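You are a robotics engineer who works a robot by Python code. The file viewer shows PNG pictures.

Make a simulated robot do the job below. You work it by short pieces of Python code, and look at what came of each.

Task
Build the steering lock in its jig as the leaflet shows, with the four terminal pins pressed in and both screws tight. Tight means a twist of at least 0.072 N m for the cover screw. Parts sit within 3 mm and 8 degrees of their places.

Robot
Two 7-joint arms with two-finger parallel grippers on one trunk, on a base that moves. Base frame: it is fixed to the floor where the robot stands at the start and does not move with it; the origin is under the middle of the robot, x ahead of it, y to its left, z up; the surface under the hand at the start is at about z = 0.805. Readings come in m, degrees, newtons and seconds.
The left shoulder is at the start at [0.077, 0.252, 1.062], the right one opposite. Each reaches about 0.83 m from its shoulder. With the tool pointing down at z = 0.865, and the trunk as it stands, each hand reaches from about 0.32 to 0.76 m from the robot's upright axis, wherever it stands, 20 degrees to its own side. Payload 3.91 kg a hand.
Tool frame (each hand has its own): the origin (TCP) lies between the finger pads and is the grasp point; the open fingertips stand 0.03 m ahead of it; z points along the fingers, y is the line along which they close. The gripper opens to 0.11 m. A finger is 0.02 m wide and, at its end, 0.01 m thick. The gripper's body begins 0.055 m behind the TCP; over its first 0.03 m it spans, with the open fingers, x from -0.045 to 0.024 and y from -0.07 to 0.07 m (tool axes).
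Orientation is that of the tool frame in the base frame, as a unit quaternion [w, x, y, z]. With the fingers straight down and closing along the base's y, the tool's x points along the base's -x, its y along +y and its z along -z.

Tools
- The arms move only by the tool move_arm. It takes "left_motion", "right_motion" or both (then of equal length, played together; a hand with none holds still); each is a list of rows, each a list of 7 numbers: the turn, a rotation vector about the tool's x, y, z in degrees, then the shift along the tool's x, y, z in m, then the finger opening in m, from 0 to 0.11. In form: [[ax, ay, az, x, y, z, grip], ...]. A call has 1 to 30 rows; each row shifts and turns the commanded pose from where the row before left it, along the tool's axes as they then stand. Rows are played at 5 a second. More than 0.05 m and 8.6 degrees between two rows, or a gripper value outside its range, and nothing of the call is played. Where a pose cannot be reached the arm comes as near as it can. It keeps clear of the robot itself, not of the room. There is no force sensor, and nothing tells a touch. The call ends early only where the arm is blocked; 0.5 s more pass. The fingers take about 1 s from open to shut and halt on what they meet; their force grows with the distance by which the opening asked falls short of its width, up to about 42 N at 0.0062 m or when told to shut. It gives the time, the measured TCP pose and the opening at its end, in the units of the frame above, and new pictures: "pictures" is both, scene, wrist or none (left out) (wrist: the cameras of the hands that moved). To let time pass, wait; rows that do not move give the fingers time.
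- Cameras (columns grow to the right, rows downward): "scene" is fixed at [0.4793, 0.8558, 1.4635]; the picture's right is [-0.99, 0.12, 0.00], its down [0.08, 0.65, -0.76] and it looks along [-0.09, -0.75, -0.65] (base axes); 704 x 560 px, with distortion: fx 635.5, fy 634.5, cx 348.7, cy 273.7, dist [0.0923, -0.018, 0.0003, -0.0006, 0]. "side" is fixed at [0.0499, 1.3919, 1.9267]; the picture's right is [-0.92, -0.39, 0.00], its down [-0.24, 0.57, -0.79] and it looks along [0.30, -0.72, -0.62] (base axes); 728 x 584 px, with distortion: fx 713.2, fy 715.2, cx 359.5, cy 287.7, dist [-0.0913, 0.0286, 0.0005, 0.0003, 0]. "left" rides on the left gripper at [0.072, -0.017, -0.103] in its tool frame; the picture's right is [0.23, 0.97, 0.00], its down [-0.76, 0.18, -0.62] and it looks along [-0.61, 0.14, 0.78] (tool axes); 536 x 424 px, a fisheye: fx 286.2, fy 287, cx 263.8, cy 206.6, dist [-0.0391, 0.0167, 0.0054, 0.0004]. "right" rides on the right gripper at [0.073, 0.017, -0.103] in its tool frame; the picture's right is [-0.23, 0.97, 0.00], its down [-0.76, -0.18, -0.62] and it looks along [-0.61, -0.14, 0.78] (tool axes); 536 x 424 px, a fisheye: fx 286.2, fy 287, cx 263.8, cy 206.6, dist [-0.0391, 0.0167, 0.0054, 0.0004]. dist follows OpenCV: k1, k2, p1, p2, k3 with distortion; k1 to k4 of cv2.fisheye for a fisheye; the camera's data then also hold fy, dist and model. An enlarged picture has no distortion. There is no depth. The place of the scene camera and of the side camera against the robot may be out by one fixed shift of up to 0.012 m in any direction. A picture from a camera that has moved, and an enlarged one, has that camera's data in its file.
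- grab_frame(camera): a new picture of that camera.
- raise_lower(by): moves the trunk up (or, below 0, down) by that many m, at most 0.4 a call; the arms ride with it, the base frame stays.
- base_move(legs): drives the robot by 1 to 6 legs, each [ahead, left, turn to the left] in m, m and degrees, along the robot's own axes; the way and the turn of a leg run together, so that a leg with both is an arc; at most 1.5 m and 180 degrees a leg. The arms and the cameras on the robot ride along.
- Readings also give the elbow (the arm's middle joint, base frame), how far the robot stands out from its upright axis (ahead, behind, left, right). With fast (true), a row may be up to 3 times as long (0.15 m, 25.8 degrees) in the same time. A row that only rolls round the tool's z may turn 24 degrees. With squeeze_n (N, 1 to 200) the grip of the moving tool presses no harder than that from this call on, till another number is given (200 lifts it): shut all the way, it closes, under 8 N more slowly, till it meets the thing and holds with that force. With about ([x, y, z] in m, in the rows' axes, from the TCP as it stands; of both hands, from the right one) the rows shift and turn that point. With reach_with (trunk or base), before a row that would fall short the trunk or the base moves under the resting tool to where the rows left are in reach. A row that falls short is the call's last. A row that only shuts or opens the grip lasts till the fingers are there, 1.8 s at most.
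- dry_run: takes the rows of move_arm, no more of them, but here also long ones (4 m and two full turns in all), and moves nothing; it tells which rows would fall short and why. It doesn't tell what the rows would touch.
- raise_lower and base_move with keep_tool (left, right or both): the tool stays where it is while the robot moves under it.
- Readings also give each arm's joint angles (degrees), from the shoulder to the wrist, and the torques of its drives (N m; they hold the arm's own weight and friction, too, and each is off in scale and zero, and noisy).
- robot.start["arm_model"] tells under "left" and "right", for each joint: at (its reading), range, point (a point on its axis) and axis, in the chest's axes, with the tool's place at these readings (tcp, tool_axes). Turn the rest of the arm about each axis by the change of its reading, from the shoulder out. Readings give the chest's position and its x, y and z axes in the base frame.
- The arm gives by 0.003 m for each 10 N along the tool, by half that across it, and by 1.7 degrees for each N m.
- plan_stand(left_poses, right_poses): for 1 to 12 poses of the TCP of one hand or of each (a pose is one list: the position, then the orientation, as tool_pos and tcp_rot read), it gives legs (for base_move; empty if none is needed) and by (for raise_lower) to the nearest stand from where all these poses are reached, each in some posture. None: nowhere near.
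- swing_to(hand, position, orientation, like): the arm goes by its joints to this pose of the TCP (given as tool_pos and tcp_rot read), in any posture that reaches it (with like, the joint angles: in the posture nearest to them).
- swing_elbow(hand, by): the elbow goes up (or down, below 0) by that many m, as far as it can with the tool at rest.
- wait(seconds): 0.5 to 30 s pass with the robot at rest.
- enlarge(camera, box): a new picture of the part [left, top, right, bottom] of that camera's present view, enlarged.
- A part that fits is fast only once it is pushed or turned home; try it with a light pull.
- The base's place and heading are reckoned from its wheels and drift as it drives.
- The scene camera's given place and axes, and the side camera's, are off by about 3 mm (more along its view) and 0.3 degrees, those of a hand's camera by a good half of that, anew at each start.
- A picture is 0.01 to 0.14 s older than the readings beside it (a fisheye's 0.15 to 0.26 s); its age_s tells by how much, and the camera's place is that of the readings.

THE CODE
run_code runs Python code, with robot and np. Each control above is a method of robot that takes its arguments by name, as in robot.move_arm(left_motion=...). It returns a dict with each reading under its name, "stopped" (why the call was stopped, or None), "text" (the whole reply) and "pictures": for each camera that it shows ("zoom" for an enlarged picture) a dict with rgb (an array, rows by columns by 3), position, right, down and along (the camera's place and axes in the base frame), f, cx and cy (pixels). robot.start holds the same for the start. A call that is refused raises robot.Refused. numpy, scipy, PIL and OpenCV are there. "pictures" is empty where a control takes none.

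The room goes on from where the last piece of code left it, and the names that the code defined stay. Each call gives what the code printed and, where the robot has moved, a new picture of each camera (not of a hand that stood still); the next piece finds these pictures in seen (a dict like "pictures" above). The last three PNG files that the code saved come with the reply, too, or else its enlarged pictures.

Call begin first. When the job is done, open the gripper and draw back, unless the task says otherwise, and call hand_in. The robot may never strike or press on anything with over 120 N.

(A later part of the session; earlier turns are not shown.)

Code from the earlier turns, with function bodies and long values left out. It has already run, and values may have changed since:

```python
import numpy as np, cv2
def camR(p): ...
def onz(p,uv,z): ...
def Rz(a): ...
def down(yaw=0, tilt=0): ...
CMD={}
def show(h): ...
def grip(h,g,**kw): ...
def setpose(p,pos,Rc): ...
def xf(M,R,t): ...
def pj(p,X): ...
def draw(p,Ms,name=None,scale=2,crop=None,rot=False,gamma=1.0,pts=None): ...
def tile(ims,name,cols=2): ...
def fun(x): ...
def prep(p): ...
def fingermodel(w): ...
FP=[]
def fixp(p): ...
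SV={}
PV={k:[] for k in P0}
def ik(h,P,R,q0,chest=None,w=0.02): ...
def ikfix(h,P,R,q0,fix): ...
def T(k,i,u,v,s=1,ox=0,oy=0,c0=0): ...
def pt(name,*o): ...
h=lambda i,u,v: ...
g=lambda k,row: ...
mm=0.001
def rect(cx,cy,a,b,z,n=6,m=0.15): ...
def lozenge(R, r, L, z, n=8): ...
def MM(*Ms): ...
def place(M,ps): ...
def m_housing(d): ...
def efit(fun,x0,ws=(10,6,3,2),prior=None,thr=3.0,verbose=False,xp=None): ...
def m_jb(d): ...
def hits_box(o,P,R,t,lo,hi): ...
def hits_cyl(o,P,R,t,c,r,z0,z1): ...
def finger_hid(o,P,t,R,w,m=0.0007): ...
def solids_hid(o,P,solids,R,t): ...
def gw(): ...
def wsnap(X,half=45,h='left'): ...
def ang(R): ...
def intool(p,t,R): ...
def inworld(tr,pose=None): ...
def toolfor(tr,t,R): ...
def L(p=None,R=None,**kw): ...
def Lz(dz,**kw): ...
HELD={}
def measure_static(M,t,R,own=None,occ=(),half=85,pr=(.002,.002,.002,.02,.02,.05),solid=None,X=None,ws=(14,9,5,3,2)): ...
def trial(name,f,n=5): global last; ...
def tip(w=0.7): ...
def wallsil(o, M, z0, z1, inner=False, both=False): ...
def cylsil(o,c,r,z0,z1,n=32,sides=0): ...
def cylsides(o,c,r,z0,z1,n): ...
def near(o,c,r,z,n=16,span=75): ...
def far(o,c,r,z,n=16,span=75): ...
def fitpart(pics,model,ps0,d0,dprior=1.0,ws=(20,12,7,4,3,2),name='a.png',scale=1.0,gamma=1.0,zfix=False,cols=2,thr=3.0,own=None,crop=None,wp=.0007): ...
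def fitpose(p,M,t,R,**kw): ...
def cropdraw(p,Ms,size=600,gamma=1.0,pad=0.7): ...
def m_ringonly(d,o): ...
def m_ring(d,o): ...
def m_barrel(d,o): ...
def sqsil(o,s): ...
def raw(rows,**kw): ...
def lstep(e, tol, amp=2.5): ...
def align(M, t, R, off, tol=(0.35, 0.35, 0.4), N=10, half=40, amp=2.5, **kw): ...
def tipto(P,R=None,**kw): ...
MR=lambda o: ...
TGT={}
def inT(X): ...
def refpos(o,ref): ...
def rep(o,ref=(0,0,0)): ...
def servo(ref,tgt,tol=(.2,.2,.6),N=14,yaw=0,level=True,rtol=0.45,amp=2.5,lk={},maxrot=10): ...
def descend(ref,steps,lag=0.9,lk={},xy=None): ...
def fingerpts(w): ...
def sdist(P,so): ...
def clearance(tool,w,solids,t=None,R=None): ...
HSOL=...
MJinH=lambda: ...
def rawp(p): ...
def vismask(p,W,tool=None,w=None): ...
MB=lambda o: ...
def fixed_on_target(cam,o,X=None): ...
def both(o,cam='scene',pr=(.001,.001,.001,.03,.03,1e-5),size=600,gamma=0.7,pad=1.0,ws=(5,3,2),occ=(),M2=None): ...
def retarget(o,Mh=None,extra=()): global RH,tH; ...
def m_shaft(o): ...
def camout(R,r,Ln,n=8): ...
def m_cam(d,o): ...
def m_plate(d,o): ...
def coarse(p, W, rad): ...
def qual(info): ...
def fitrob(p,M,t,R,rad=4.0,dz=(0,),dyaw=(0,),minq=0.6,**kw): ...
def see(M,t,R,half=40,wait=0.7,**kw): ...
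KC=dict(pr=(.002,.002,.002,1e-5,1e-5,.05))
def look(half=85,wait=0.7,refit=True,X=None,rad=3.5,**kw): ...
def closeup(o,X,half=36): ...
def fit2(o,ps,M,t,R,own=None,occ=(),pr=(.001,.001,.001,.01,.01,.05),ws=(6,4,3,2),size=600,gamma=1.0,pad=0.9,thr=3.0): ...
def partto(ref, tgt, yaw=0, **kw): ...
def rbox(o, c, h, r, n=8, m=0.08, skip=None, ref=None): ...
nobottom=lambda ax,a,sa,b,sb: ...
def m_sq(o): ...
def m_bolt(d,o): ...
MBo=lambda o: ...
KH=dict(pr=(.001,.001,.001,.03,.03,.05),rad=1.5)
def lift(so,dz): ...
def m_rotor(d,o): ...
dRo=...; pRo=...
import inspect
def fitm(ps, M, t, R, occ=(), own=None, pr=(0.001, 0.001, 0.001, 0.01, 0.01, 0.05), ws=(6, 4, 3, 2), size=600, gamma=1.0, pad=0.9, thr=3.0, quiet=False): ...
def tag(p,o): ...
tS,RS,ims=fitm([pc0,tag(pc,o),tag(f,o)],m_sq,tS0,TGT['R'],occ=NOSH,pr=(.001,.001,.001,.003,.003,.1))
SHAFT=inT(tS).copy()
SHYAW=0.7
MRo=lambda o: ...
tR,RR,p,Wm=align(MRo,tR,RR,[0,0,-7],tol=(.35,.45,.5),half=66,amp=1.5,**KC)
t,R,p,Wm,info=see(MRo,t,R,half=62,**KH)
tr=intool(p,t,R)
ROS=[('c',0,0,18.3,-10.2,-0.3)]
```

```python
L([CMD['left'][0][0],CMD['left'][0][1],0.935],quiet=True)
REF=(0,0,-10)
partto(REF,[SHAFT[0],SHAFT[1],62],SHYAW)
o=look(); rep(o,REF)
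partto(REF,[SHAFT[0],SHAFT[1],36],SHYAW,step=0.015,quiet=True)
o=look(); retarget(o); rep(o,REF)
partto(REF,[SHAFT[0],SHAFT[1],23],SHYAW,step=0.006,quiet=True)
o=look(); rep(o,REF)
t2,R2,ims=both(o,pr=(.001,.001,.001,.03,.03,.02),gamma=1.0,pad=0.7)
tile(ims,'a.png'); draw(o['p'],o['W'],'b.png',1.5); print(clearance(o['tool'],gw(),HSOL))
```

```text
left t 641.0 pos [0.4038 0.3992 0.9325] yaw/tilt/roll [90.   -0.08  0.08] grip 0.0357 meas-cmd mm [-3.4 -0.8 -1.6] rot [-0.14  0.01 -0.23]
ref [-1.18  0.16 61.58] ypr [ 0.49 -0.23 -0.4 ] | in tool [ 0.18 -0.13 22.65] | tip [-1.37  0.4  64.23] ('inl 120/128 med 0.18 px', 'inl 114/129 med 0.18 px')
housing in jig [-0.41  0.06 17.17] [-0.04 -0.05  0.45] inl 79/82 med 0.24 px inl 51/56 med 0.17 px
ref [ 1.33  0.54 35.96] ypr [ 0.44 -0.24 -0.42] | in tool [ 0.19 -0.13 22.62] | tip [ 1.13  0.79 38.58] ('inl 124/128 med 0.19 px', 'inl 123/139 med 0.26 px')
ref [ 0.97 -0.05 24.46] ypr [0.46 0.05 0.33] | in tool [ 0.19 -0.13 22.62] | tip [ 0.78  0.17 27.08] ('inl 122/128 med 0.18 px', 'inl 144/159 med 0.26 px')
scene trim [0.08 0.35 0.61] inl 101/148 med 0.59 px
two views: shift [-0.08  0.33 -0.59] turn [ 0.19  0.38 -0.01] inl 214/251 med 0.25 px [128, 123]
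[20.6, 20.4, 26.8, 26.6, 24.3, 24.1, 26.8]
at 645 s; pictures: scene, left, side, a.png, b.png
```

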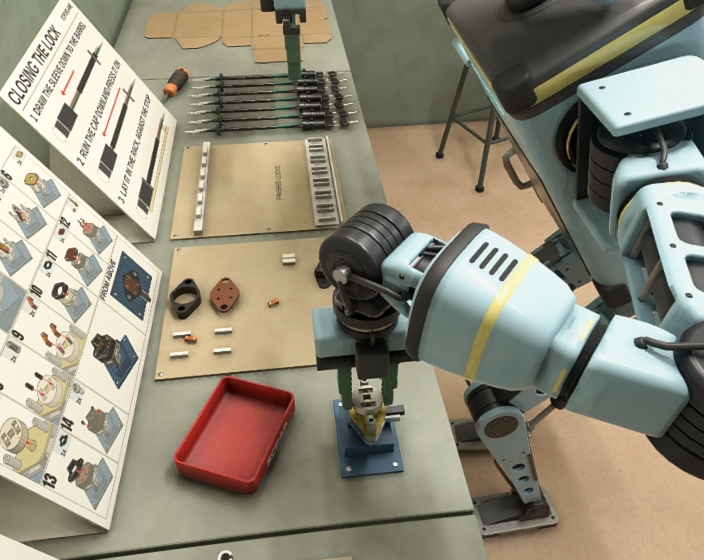

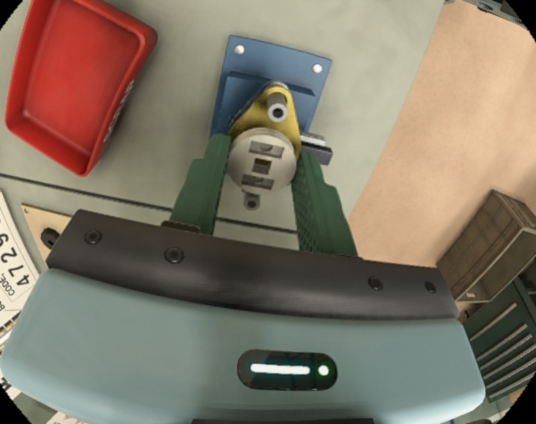

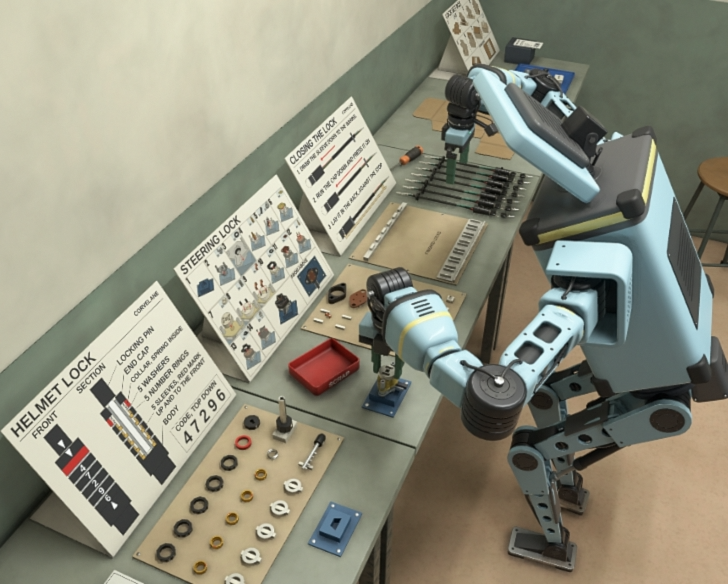

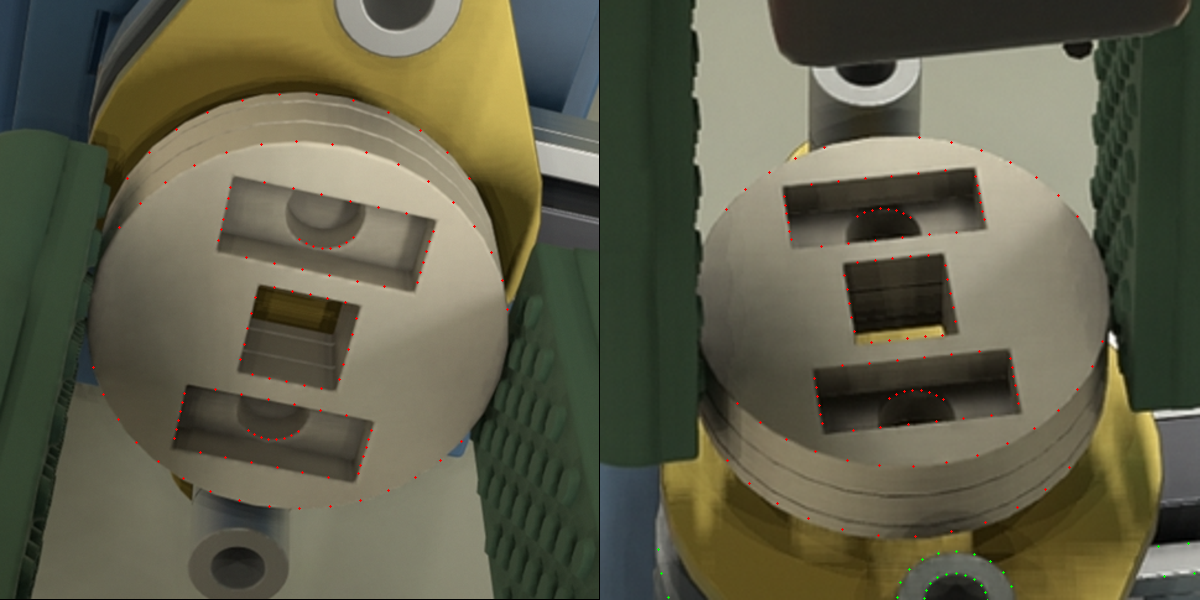

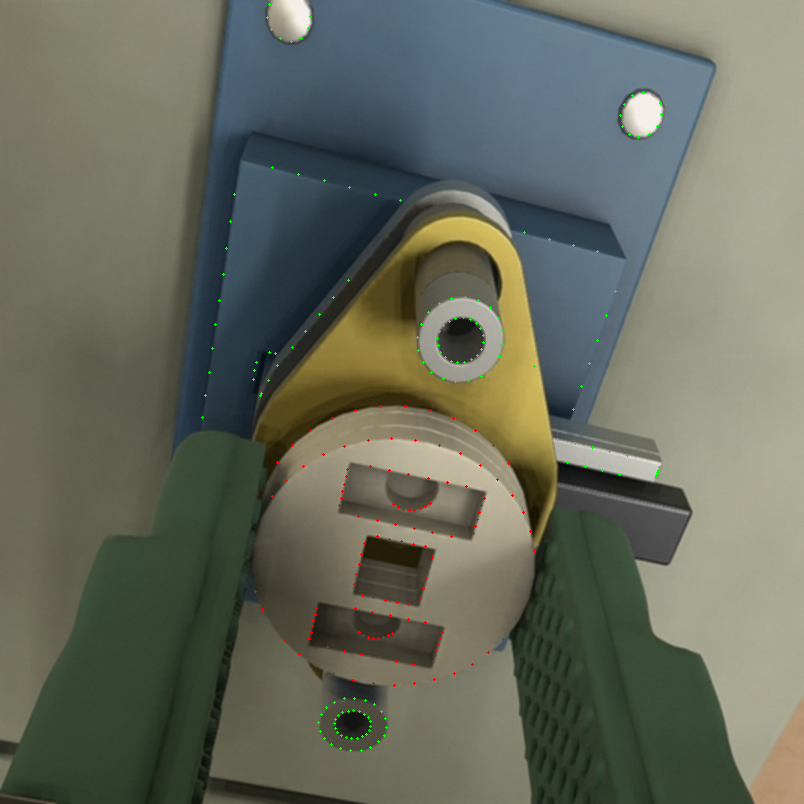

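```python
dRo=dRo*1.005; dRo[7]=9.6
o,ok=servo(REF,np.array([SHAFT[0],SHAFT[1],22.3]),tol=(.2,.2,.7),yaw=SHYAW); print(ok)
t2,R2,ims=both(o,pr=(.001,.001,.001,.03,.03,.02),gamma=1.0,pad=0.7)
tile(ims,'a.png')
```

```text
0 err [0.45 0.26 1.48] rot [ 0.4   0.07 -0.26] ('inl 122/128 med 0.18 px', 'inl 147/159 med 0.25 px')
1 err [ 1.12 -0.04  0.41] rot [ 0.42  0.05 -0.28] ('inl 123/128 med 0.18 px', 'inl 144/158 med 0.28 px')
2 err [ 0.04 -0.32  0.34] rot [ 0.4   0.05 -0.27] ('inl 122/128 med 0.19 px', 'inl 144/158 med 0.26 px')
3 err [ 0.06  0.36 -0.76] rot [ 0.4   0.05 -0.26] ('inl 122/128 med 0.18 px', 'inl 145/158 med 0.25 px')
4 err [ 0.01 -0.49  1.  ] rot [ 0.4   0.02 -0.28] ('inl 121/128 med 0.19 px', 'inl 146/158 med 0.28 px')
5 err [-1.03  0.11 -0.13] rot [ 0.4   0.06 -0.24] ('inl 120/128 med 0.19 px', 'inl 141/158 med 0.26 px')
6 err [ 0.05 -0.1  -0.16] rot [ 0.4   0.05 -0.27] ('inl 122/128 med 0.18 px', 'inl 146/158 med 0.27 px')
True
scene trim [0.13 0.57 0.91] inl 102/148 med 0.59 px
two views: shift [ 0.02 -0.09  0.16] turn [-0.04 -0.05  0.01] inl 239/254 med 0.19 px [128, 126]
at 654 s; pictures: scene, side, a.png
```

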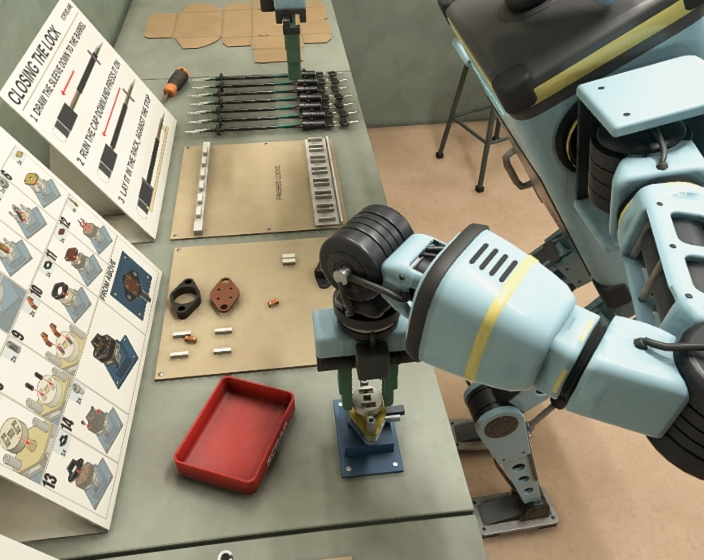

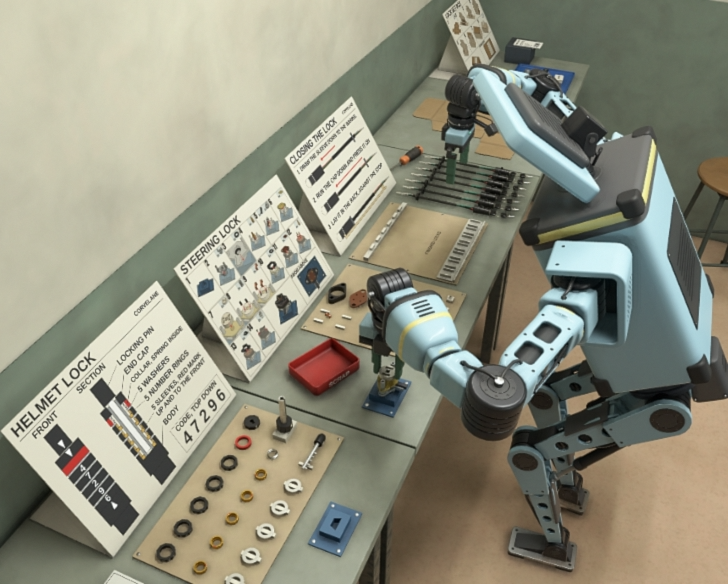

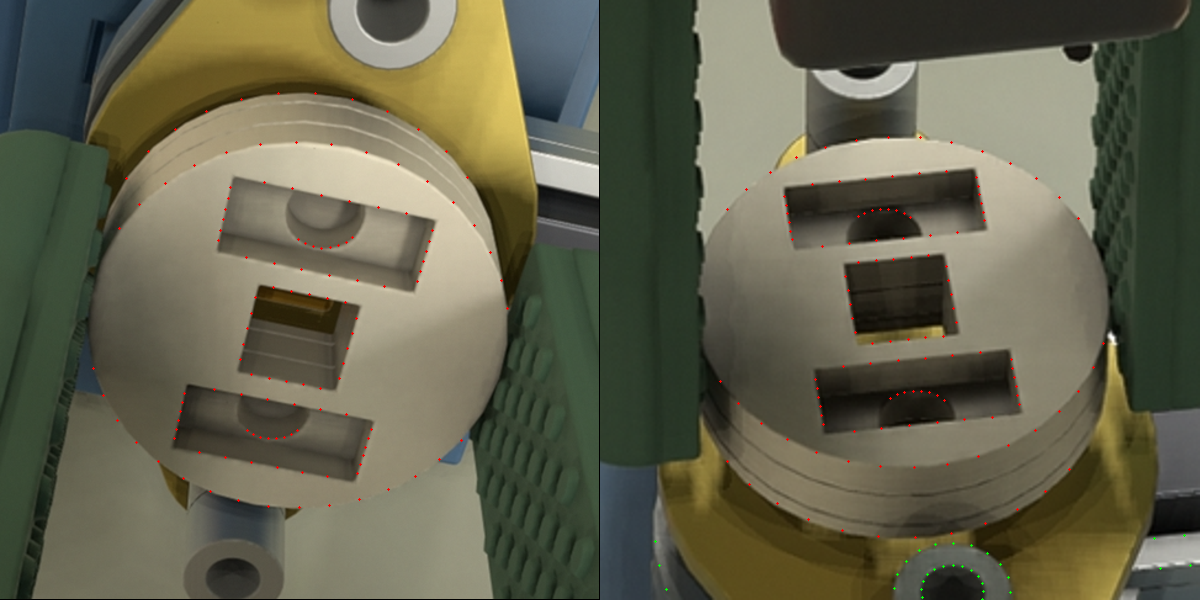

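```python
o,ok=descend(REF,[2,1,1,2,2,2,1,1],lag=0.8); print(ok)
t2,R2,ims=both(o,pr=(.001,.001,.001,.03,.03,.02),gamma=1.0,pad=0.7)
tile(ims,'a.png')
```

```text
ref [ 0.46  0.04 22.18] ypr [0.44 0.04 0.41] | in tool [-0.23 -0.04 23.34] | tip [ 0.37 -0.18 25.52] ('inl 122/128 med 0.19 px', 'inl 144/158 med 0.29 px')
lag -0.01 ref [ 1.42 -0.11 20.17] ypr [0.44 0.05 0.43] | in tool [-0.22 -0.04 23.31] | tip [ 1.33 -0.32 23.48] ('inl 123/128 med 0.19 px', 'inl 139/158 med 0.28 px')
lag -0.06 ref [ 1.28 -1.09 19.12] ypr [0.44 0.05 0.44] | in tool [-0.21 -0.04 23.29] | tip [ 1.18 -1.29 22.41] ('inl 127/128 med 0.17 px', 'inl 141/158 med 0.27 px')
lag -0.12 ref [ 0.32 -0.91 18.03] ypr [0.43 0.04 0.45] | in tool [-0.21 -0.04 23.3 ] | tip [ 0.23 -1.13 21.33] ('inl 127/128 med 0.20 px', 'inl 139/158 med 0.25 px')
lag 0.33 ref [ 0.41  0.02 16.43] ypr [0.44 0.05 0.46] | in tool [-0.21 -0.04 23.3 ] | tip [ 0.32 -0.19 19.72] ('inl 127/128 med 0.19 px', 'inl 134/158 med 0.25 px')
lag 0.57 ref [ 0.5  -0.04 14.83] ypr [ 0.43 -0.01  0.49] | in tool [-0.24 -0.04 23.34] | tip [ 0.4  -0.28 18.16] ('inl 126/128 med 0.20 px', 'inl 132/157 med 0.30 px')
lag 0.09 ref [ 0.53  0.01 12.63] ypr [0.42 0.04 0.56] | in tool [-0.25 -0.04 23.35] | tip [ 0.44 -0.26 15.98] ('inl 122/128 med 0.20 px', 'inl 128/152 med 0.27 px')
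lag -0.62 ref [ 0.58  0.05 10.96] ypr [0.41 0.11 0.68] | in tool [-0.32 -0.03 23.49] | tip [ 0.52 -0.31 14.45] ('inl 118/128 med 0.24 px', 'inl 128/153 med 0.33 px')
lag 0.62 ref [ 0.61 -0.13 10.89] ypr [ 0.43  0.08 -0.21] | in tool [-0.33 -0.03 23.41] | tip [ 0.55 -0.35 14.3 ] ('inl 118/128 med 0.22 px', 'inl 124/153 med 0.32 px')
True
scene trim [0.07 0.23 0.41] inl 106/142 med 0.61 px
two views: shift [ 0.03 -0.1   0.17] turn [-0.09  0.01 -0.  ] inl 229/242 med 0.19 px [125, 117]
at 663 s; pictures: scene, left, side, a.png
```

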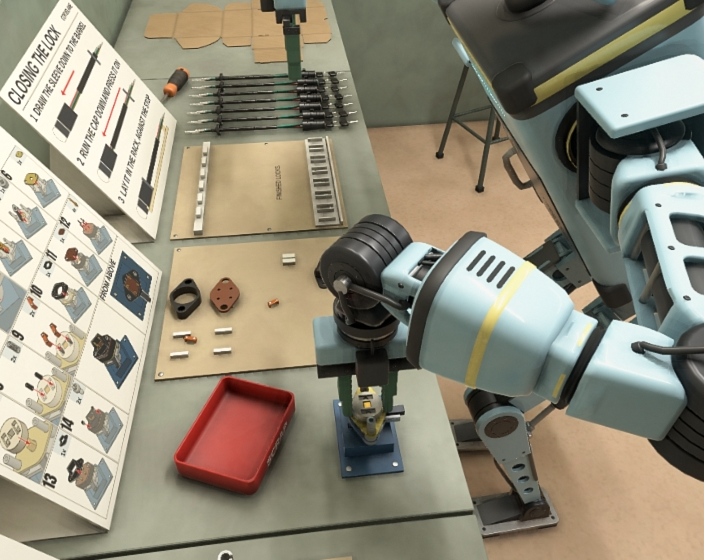

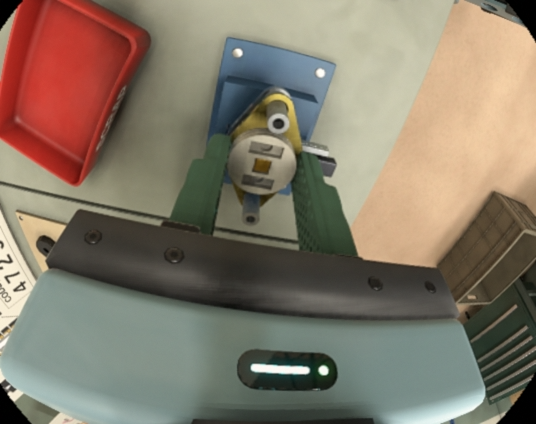

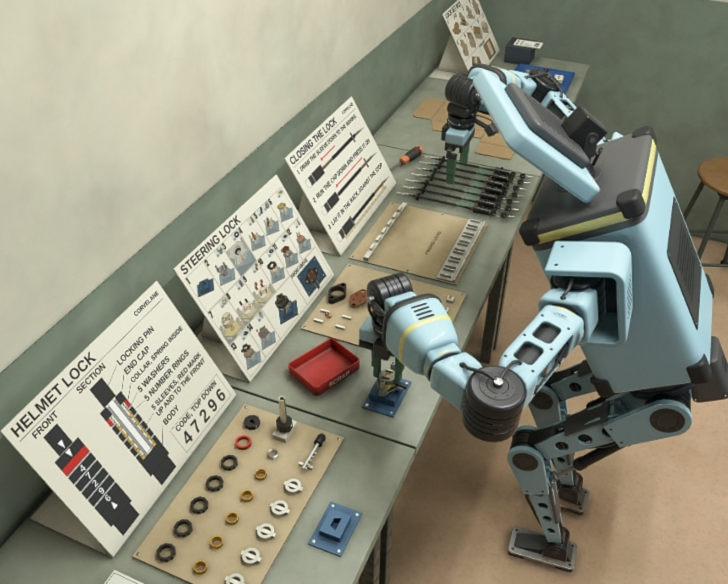

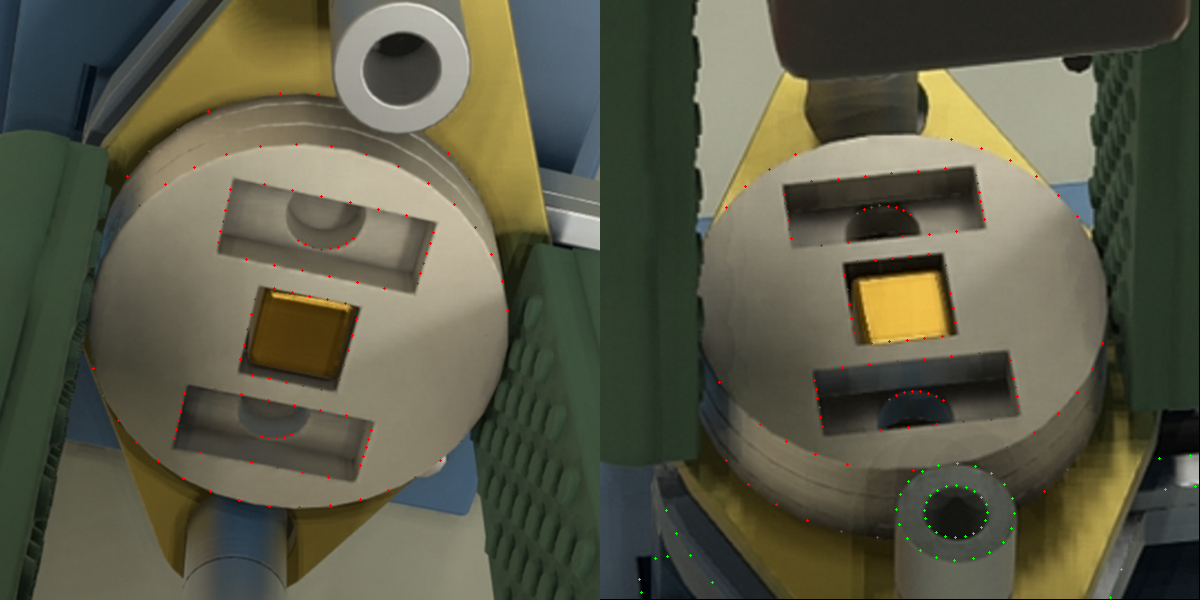

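```python
tRo,RRo=o['part']
grip('left',0.043); HELD.clear()
raw([(0,0,4)]*4); Lz(0.012,quiet=True)
base_own=list(TGT['own']); base_hown=list(TGT['hown'])
ROT=lift(ROS,21)
TGT['own']=base_own+ROT; TGT['hown']=base_hown+ROT
o=look(); retarget(o); o=look(wait=0); rep(o)
pc=tag(closeup(o,tRo,52),o); f,Wt=fixed_on_target('scene',o); tag(f,o)
POSTS=[('c',0,29,5.3,0,29.8),('c',0,-29,5.3,0,29.8)]
tRo,RRo,ims=fitm([pc,f],MRo,tRo,RRo,occ=POSTS,pad=0.7)
tile(ims,'a.png')
```

```text
left t 663.7 pos [0.4077 0.3974 0.8811] yaw/tilt/roll [90.16  0.97  0.48] grip 0.0429 meas-cmd mm [ 0.2 -1.5 -2.8] rot [ 0.16  0.15 -0.13]
housing in jig [-0.4   0.14 16.95] [-0.09 -0.15  0.23] inl 101/107 med 0.25 px inl 60/71 med 0.18 px
tip [ 1.02  1.32 42.53] ('', 'inl 162/178 med 0.22 px')
scene trim [-0.17 -0.84 -1.46] inl 142/198 med 0.33 px
fitm at [ 0.57 -0.14 21.26] ypr [ 0.41 -0.24  0.03] inl 254/265 med 0.22 px [134, 131]
at 666 s; pictures: scene, left, side, a.png
```

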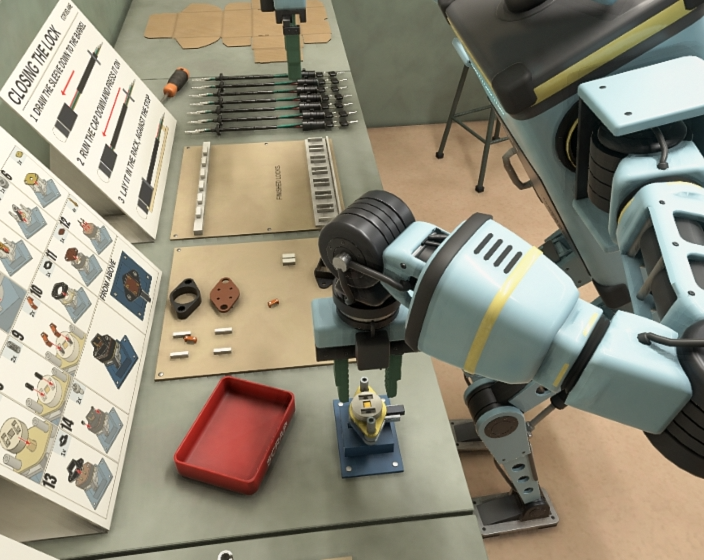

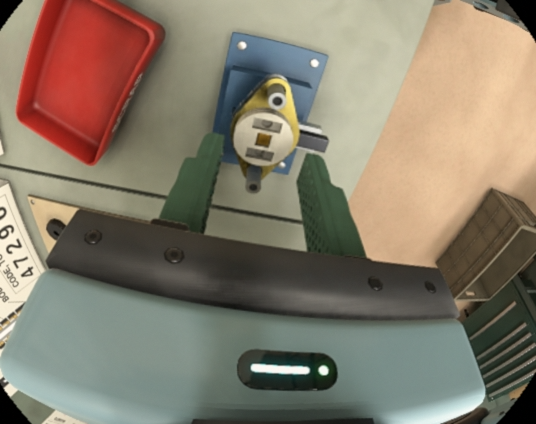

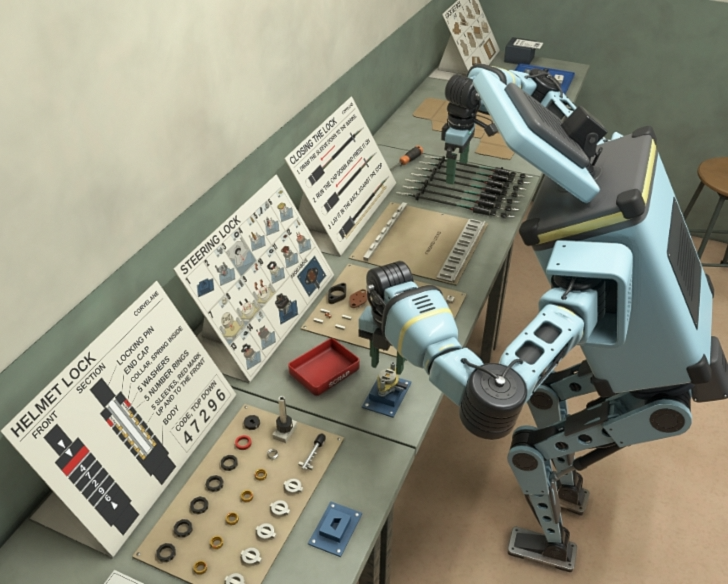

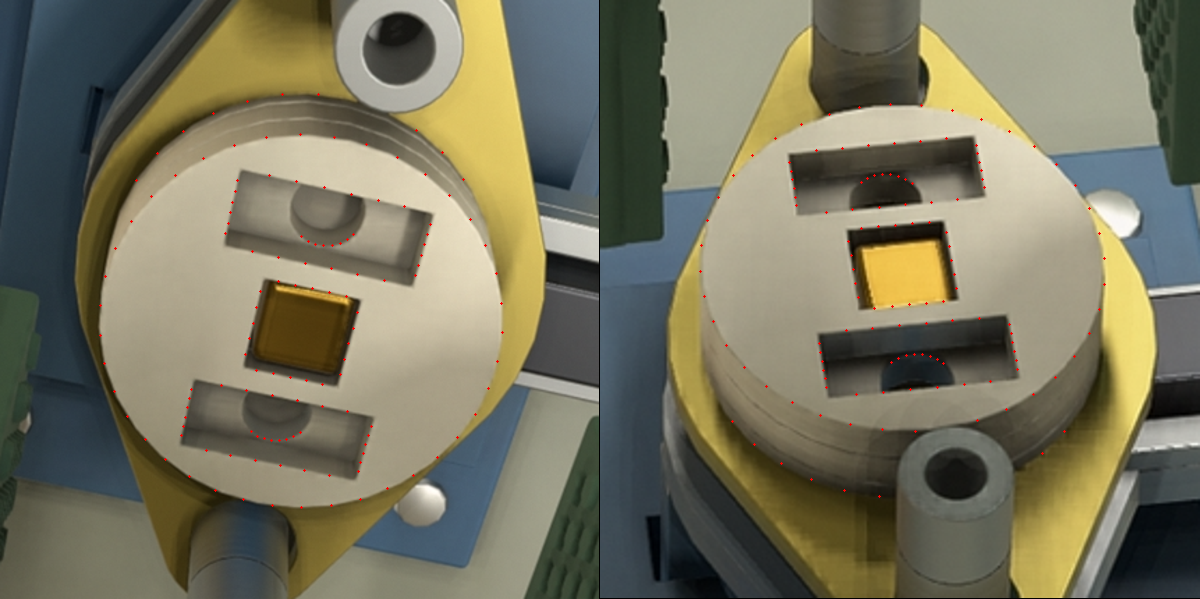

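```python
p=tag(closeup(o,tRo+RRo@np.array([0,-10,-4])*mm,30),o)
ims=[]
Ws=[xf(MM(far(RRo.T@(p['position']-tRo)*1000,(0,-10.03),3.33,-zz,16,70)),RRo,tRo) for zz in(4.12,7,8)]
ims.append(draw(p,Ws,scale=1.4,gamma=1.5))
for k in('spr1','spr2'):
    for q in PV[k]:
        print(k,q['position'],q['along'],q['f'],q['rgb'].shape)
        ims.append(draw(q,[],scale=3.5,crop=(130,150,340,360)))
tile(ims[:1],'a.png',1); tile(ims[1:],'b.png',2)
```

```text
spr1 [0.3464 0.2036 0.9901] [ 0.6058  0.1426 -0.7827] 1999.5 (536, 536, 3)
spr1 [0.3911 0.2896 0.9901] [ 0.2457 -0.5718 -0.7827] 1985.9 (536, 536, 3)
spr2 [0.3464 0.2036 0.9901] [ 0.6058  0.1426 -0.7827] 1776.0 (536, 536, 3)
spr2 [0.3911 0.2896 0.9901] [ 0.2457 -0.5718 -0.7827] 1999.5 (536, 536, 3)
at 666 s; pictures: a.png, b.png
```

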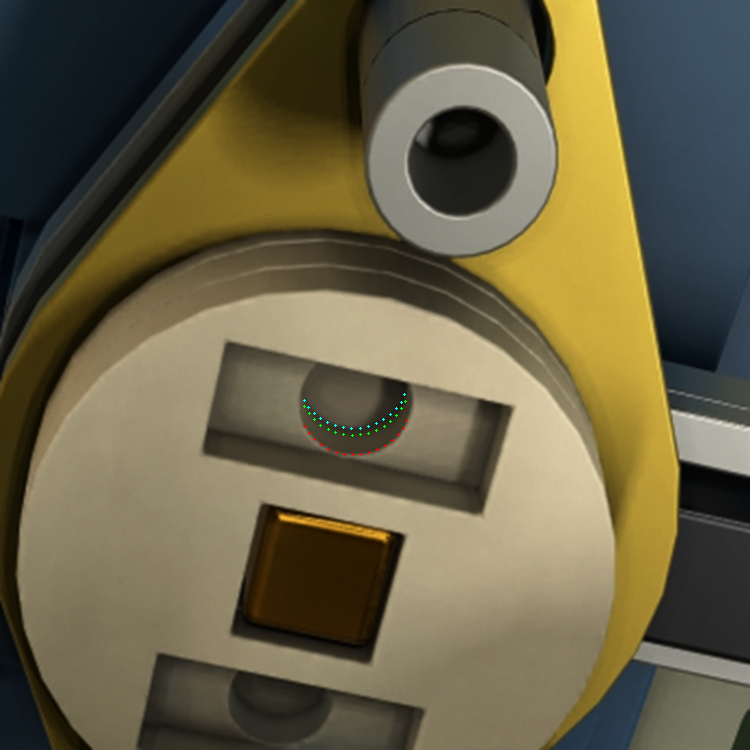

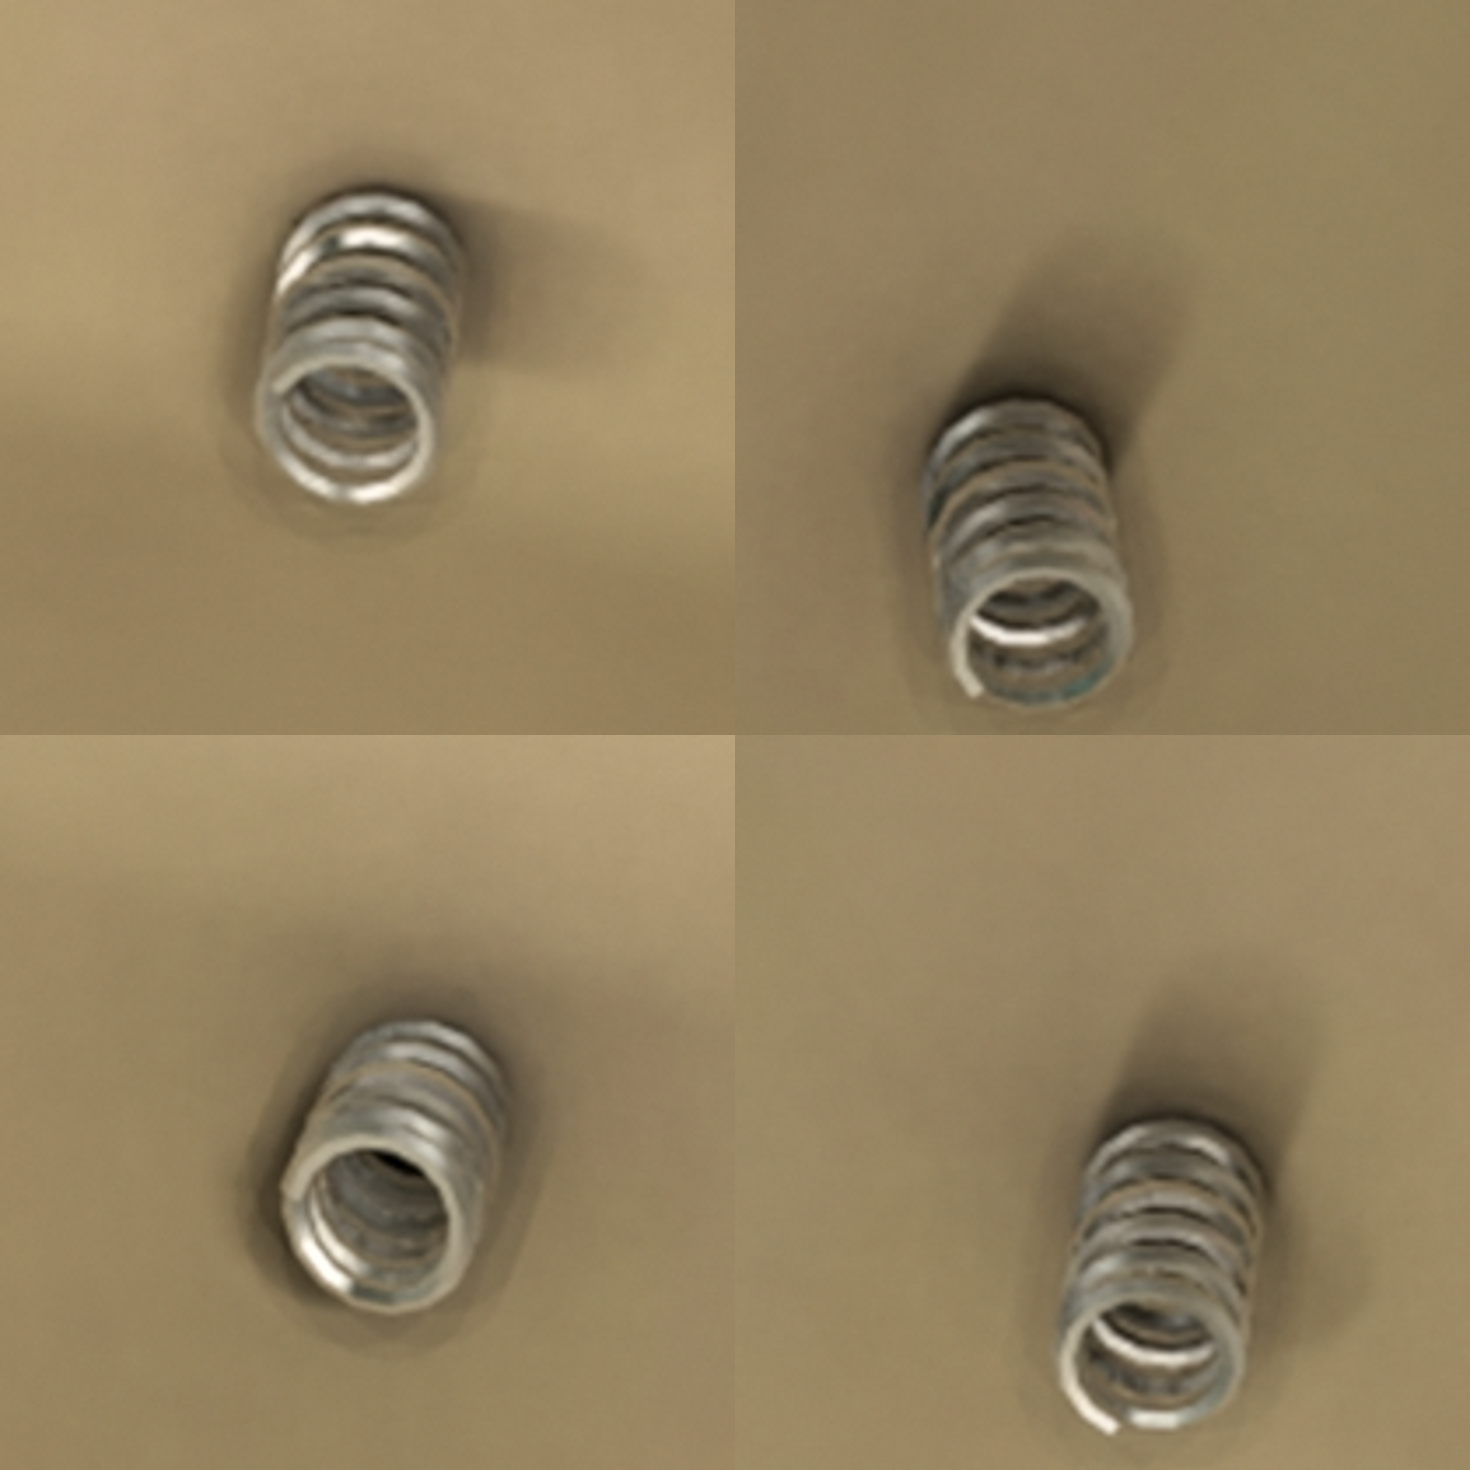

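```python
def m_spr(d,o):
    r,H=d
    return MM(far(o,(0,0),r,0,12,80),near(o,(0,0),r,-H,12,70),cylsides(o,(0,0),r,-H+0.5,-0.5,8))
for k in 'EF': print(k,SV[k].keys(),SV[k]['scene']['rgb'].shape,SV[k]['scene']['f'],pj(SV[k]['scene'],np.array([[0.4515,0.2057,0.813],[0.4139,0.1878,0.813]])))
ims=[]
for k,X,s in(('spr1',[0.4515,0.2057,0.814],'E'),('spr2',[0.4139,0.1878,0.814],'F')):
    ps=PV[k]+[SV[s]['scene']]
    for q in ps:
        uv=pj(q,np.array([X]))[0]; h=q['f']*0.012/np.linalg.norm(q['position']-X)
        ims.append(draw(q,[place(m_spr([2.6,9],(q['position']-X)*1000),[*X,0])],scale=250/h,crop=(uv[0]-h,uv[1]-h,uv[0]+h,uv[1]+h)))
tile(ims,'a.png',3)
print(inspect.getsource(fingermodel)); print(FP if not hasattr(FP,'keys') else FP.keys()); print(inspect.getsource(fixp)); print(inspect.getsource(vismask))
```

```text
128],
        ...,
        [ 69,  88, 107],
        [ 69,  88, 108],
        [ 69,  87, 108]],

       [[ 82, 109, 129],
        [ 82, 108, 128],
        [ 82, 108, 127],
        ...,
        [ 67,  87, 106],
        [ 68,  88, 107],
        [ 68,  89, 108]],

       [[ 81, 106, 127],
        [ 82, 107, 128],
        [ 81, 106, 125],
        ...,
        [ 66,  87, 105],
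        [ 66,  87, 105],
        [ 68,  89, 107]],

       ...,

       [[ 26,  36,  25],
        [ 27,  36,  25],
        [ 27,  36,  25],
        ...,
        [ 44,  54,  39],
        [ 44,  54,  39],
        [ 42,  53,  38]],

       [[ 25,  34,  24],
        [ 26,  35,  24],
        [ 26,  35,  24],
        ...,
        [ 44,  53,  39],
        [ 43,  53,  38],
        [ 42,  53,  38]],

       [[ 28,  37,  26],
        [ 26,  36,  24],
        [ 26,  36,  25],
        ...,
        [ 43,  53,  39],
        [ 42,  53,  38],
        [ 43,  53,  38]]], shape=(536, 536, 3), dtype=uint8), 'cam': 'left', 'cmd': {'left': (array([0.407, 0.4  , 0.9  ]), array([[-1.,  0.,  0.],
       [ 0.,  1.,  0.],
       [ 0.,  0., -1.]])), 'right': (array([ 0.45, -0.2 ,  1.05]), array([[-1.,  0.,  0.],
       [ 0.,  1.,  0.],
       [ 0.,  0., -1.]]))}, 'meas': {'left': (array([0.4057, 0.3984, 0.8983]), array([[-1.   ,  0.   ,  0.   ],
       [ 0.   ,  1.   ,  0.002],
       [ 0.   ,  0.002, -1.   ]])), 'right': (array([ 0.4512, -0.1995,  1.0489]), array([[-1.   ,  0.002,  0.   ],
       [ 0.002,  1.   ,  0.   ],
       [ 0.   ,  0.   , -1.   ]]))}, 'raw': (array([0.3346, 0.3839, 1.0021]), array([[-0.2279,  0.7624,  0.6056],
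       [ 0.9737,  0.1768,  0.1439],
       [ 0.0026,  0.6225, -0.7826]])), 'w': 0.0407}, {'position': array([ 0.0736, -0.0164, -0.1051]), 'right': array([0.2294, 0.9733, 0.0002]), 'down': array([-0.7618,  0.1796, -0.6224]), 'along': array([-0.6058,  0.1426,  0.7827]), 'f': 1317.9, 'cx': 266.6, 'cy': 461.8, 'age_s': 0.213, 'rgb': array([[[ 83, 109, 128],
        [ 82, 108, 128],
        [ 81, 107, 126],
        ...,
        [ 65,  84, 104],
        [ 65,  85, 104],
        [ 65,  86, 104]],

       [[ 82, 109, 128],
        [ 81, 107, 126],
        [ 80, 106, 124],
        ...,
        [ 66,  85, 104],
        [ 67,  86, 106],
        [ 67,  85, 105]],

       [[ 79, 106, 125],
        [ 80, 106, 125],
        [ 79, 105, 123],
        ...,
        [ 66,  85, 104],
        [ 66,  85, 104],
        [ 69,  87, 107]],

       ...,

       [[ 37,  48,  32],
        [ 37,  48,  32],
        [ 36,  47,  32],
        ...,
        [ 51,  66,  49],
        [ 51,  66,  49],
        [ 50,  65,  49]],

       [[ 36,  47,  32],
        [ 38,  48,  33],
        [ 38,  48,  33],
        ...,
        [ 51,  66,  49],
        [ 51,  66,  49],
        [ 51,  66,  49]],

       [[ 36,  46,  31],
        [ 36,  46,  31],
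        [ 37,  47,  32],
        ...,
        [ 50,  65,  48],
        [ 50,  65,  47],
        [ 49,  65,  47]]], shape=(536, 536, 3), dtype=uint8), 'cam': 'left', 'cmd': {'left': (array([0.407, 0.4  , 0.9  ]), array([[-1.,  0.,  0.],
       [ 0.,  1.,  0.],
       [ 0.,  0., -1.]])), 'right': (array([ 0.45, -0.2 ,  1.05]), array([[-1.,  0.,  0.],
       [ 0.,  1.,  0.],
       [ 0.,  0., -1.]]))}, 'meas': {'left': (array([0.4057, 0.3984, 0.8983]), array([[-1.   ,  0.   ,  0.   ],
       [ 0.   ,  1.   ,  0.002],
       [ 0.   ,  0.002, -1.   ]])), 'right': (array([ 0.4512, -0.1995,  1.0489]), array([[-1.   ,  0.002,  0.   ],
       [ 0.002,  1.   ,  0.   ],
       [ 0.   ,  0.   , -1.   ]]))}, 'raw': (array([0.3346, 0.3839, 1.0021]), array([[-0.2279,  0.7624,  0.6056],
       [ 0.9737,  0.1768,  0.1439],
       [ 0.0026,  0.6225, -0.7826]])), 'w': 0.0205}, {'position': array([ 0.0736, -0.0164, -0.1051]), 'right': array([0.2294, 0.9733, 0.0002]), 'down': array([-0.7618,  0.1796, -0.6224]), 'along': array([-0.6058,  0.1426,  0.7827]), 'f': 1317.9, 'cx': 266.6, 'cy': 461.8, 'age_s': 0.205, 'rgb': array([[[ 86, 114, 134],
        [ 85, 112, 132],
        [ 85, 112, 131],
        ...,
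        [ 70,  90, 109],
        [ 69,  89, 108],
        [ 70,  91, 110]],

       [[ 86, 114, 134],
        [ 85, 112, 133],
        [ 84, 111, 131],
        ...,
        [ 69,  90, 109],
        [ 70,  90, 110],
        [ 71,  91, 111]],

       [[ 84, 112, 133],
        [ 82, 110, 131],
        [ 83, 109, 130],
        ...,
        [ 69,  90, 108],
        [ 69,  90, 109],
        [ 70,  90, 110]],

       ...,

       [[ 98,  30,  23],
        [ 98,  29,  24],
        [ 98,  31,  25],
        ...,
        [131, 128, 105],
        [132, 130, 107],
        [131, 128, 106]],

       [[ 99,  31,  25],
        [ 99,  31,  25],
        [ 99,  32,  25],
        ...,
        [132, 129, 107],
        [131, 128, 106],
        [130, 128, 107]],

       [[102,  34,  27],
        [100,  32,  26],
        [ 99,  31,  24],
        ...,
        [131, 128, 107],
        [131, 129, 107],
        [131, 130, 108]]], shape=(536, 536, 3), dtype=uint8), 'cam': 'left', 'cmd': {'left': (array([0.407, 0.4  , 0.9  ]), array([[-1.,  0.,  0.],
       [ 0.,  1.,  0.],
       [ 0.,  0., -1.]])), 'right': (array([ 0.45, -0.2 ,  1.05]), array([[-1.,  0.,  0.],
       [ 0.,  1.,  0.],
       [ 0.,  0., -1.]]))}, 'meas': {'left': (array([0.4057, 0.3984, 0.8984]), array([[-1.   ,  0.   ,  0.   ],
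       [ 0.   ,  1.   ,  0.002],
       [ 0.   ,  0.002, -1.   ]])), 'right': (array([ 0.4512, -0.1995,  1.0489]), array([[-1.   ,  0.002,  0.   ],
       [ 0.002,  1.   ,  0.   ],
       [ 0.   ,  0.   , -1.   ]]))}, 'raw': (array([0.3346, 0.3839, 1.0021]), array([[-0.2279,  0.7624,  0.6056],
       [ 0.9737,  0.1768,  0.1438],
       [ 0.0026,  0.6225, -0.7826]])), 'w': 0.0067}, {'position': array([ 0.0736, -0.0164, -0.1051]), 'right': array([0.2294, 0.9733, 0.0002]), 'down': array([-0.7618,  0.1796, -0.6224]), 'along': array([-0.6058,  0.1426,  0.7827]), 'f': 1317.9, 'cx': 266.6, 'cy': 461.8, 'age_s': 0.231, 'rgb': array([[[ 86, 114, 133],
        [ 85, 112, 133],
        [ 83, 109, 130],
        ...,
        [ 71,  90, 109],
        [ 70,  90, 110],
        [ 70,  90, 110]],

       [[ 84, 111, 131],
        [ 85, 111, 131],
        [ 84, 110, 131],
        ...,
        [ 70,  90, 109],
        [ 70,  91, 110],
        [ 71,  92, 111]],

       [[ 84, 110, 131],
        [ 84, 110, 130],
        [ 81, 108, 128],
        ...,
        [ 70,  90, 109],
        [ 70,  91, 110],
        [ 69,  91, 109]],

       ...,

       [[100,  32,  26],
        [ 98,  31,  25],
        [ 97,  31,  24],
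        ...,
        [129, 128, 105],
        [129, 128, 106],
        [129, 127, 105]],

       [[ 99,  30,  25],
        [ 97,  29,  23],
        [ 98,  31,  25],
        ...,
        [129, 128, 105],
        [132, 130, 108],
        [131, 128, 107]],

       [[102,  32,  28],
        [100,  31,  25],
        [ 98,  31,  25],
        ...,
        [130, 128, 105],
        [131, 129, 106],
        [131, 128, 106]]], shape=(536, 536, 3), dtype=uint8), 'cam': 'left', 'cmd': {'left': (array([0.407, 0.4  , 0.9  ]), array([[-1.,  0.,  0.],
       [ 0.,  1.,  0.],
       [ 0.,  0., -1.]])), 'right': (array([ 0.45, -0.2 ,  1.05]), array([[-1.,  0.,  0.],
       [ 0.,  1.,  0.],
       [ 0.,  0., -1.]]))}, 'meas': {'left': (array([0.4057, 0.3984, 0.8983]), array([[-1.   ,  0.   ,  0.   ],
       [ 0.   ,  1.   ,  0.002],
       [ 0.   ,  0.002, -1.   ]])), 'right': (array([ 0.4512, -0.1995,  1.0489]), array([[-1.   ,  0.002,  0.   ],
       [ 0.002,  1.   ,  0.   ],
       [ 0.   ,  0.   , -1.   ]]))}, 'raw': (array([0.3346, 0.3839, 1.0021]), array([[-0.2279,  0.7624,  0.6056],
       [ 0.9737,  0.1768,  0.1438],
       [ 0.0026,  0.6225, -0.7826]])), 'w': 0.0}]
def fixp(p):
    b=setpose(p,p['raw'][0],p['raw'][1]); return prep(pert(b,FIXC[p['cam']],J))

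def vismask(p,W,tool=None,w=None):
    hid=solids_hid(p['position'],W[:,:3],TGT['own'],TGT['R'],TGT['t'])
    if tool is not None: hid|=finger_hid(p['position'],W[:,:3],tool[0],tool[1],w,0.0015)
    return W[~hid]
at 666 s; pictures: a.png
```

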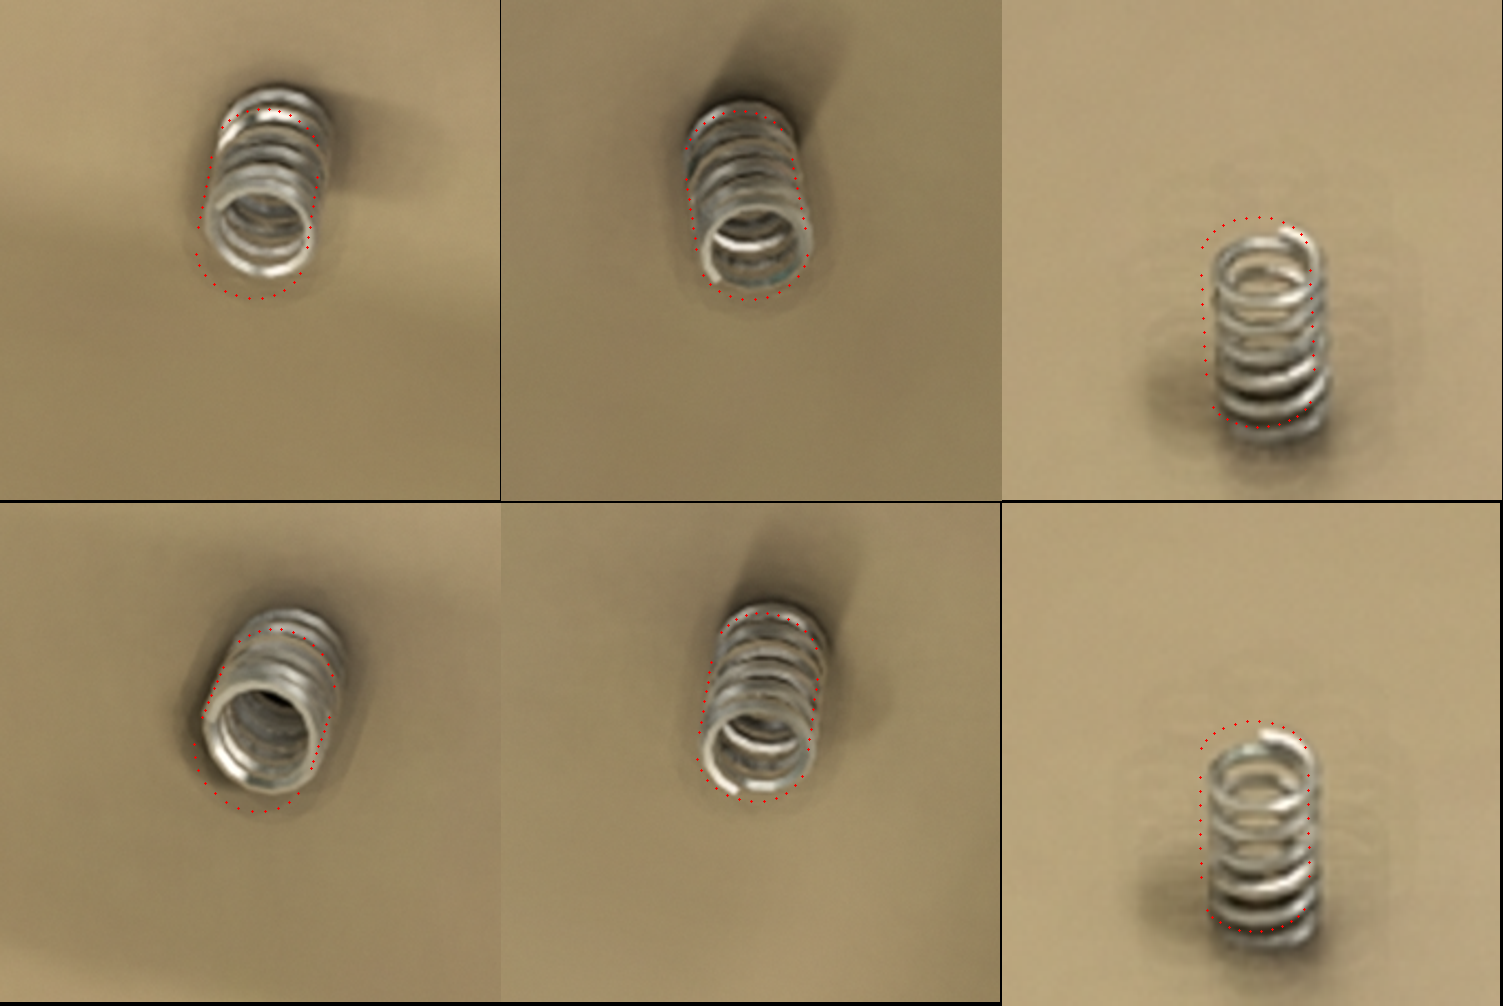

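```python
def m_spr(d,o):
    rc,rw,H,N=d; out=[]
    ac=np.degrees(np.arctan2(o[1],o[0])); dr=dSp0
    def edge(s,sgn):
        a=np.radians(-s); P=np.c_[rc*np.cos(a),rc*np.sin(a),-rw-(H-2*rw)*s/(360*N)]
        T=np.c_[rc*np.sin(a),-rc*np.cos(a),0*a-(H-2*rw)/(2*np.pi*N)]; T/=np.linalg.norm(T,axis=1)[:,None]
        n=np.cross(T,o-P); n/=np.linalg.norm(n,axis=1)[:,None]; n*=np.sign((n[:,:2]*P[:,:2]).sum(1))[:,None]*sgn
        return np.c_[P+n*rw,T]
    dif=lambda s,a:abs((-s-a+180)%360-180)
    s=np.arange(8,340,12.); out.append(edge(s[dif(s,ac+180)<95],1)); out.append(edge(s[dif(s,ac)<75],-1))
    s=360*dr[3]-np.arange(8,350,12.); k=dif(s,ac)<70; out.append(edge(s[k]+360*(N-dr[3])*0,1))
    out.append(cylsides(o,(0,0),rc+rw-0.08,-H+1,-1,9))
    return MM(*out)
dSp0=np.array([2.25,0.4,9.2,5.0]); SP={}
for k,X,s,yw,nm in(('spr1',[0.4510,0.2057,0.8132],'E',245,'a.png'),('spr2',[0.4134,0.1878,0.8132],'F',262,'b.png')):
    ps=[]
    for q in PV[k]+[SV[s]['scene']]:
        prep(q); W=place(m_spr(dSp0,Rz(yw).T@(q['position']-X)*1000),[*X,yw]); d,_=coarse(q,W,22)
        Xq=onz(q,pj(q,np.array([X]))[0]+d,X[2]); print(k,((Xq-X)*1000).round(2)); ps.append(setpose(q,q['position']-(Xq-X),camR(q)))
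    SP[k]=fitpart(ps,m_spr,[*X,yw],dSp0,dprior=[.3,.2,1,1e-4],ws=(4,3,3,2,2),name=nm,crop=500,cols=3,wp=.002)
```

```text
spr1 [-0.16  0.18  0.  ]
spr1 [-0.12  1.01  0.  ]
spr1 [ 0.21 -0.36  0.  ]
inl 120/166 med 0.42 px pose [450.72 205.85 813.45] 246.05 dims [2.21 0.49 8.54 5.  ]
 cam shifts [[0.5, 0.16, -0.97, 0.0], [-0.43, 0.08, 0.59, -0.0], [-0.07, -0.24, 0.38, 0.0]]
spr2 [0.04 0.05 0.  ]
spr2 [ 0.92 -0.61  0.  ]
spr2 [ 0.56 -0.42  0.  ]
inl 124/168 med 0.47 px pose [412.85 188.9  815.68] 252.48 dims [2.35 0.31 9.31 5.  ]
 cam shifts [[0.75, 0.77, -1.14, -0.01], [-0.35, -0.25, 0.22, 0.0], [-0.39, -0.52, 0.91, 0.01]]
at 666 s; pictures: a.png, b.png
```

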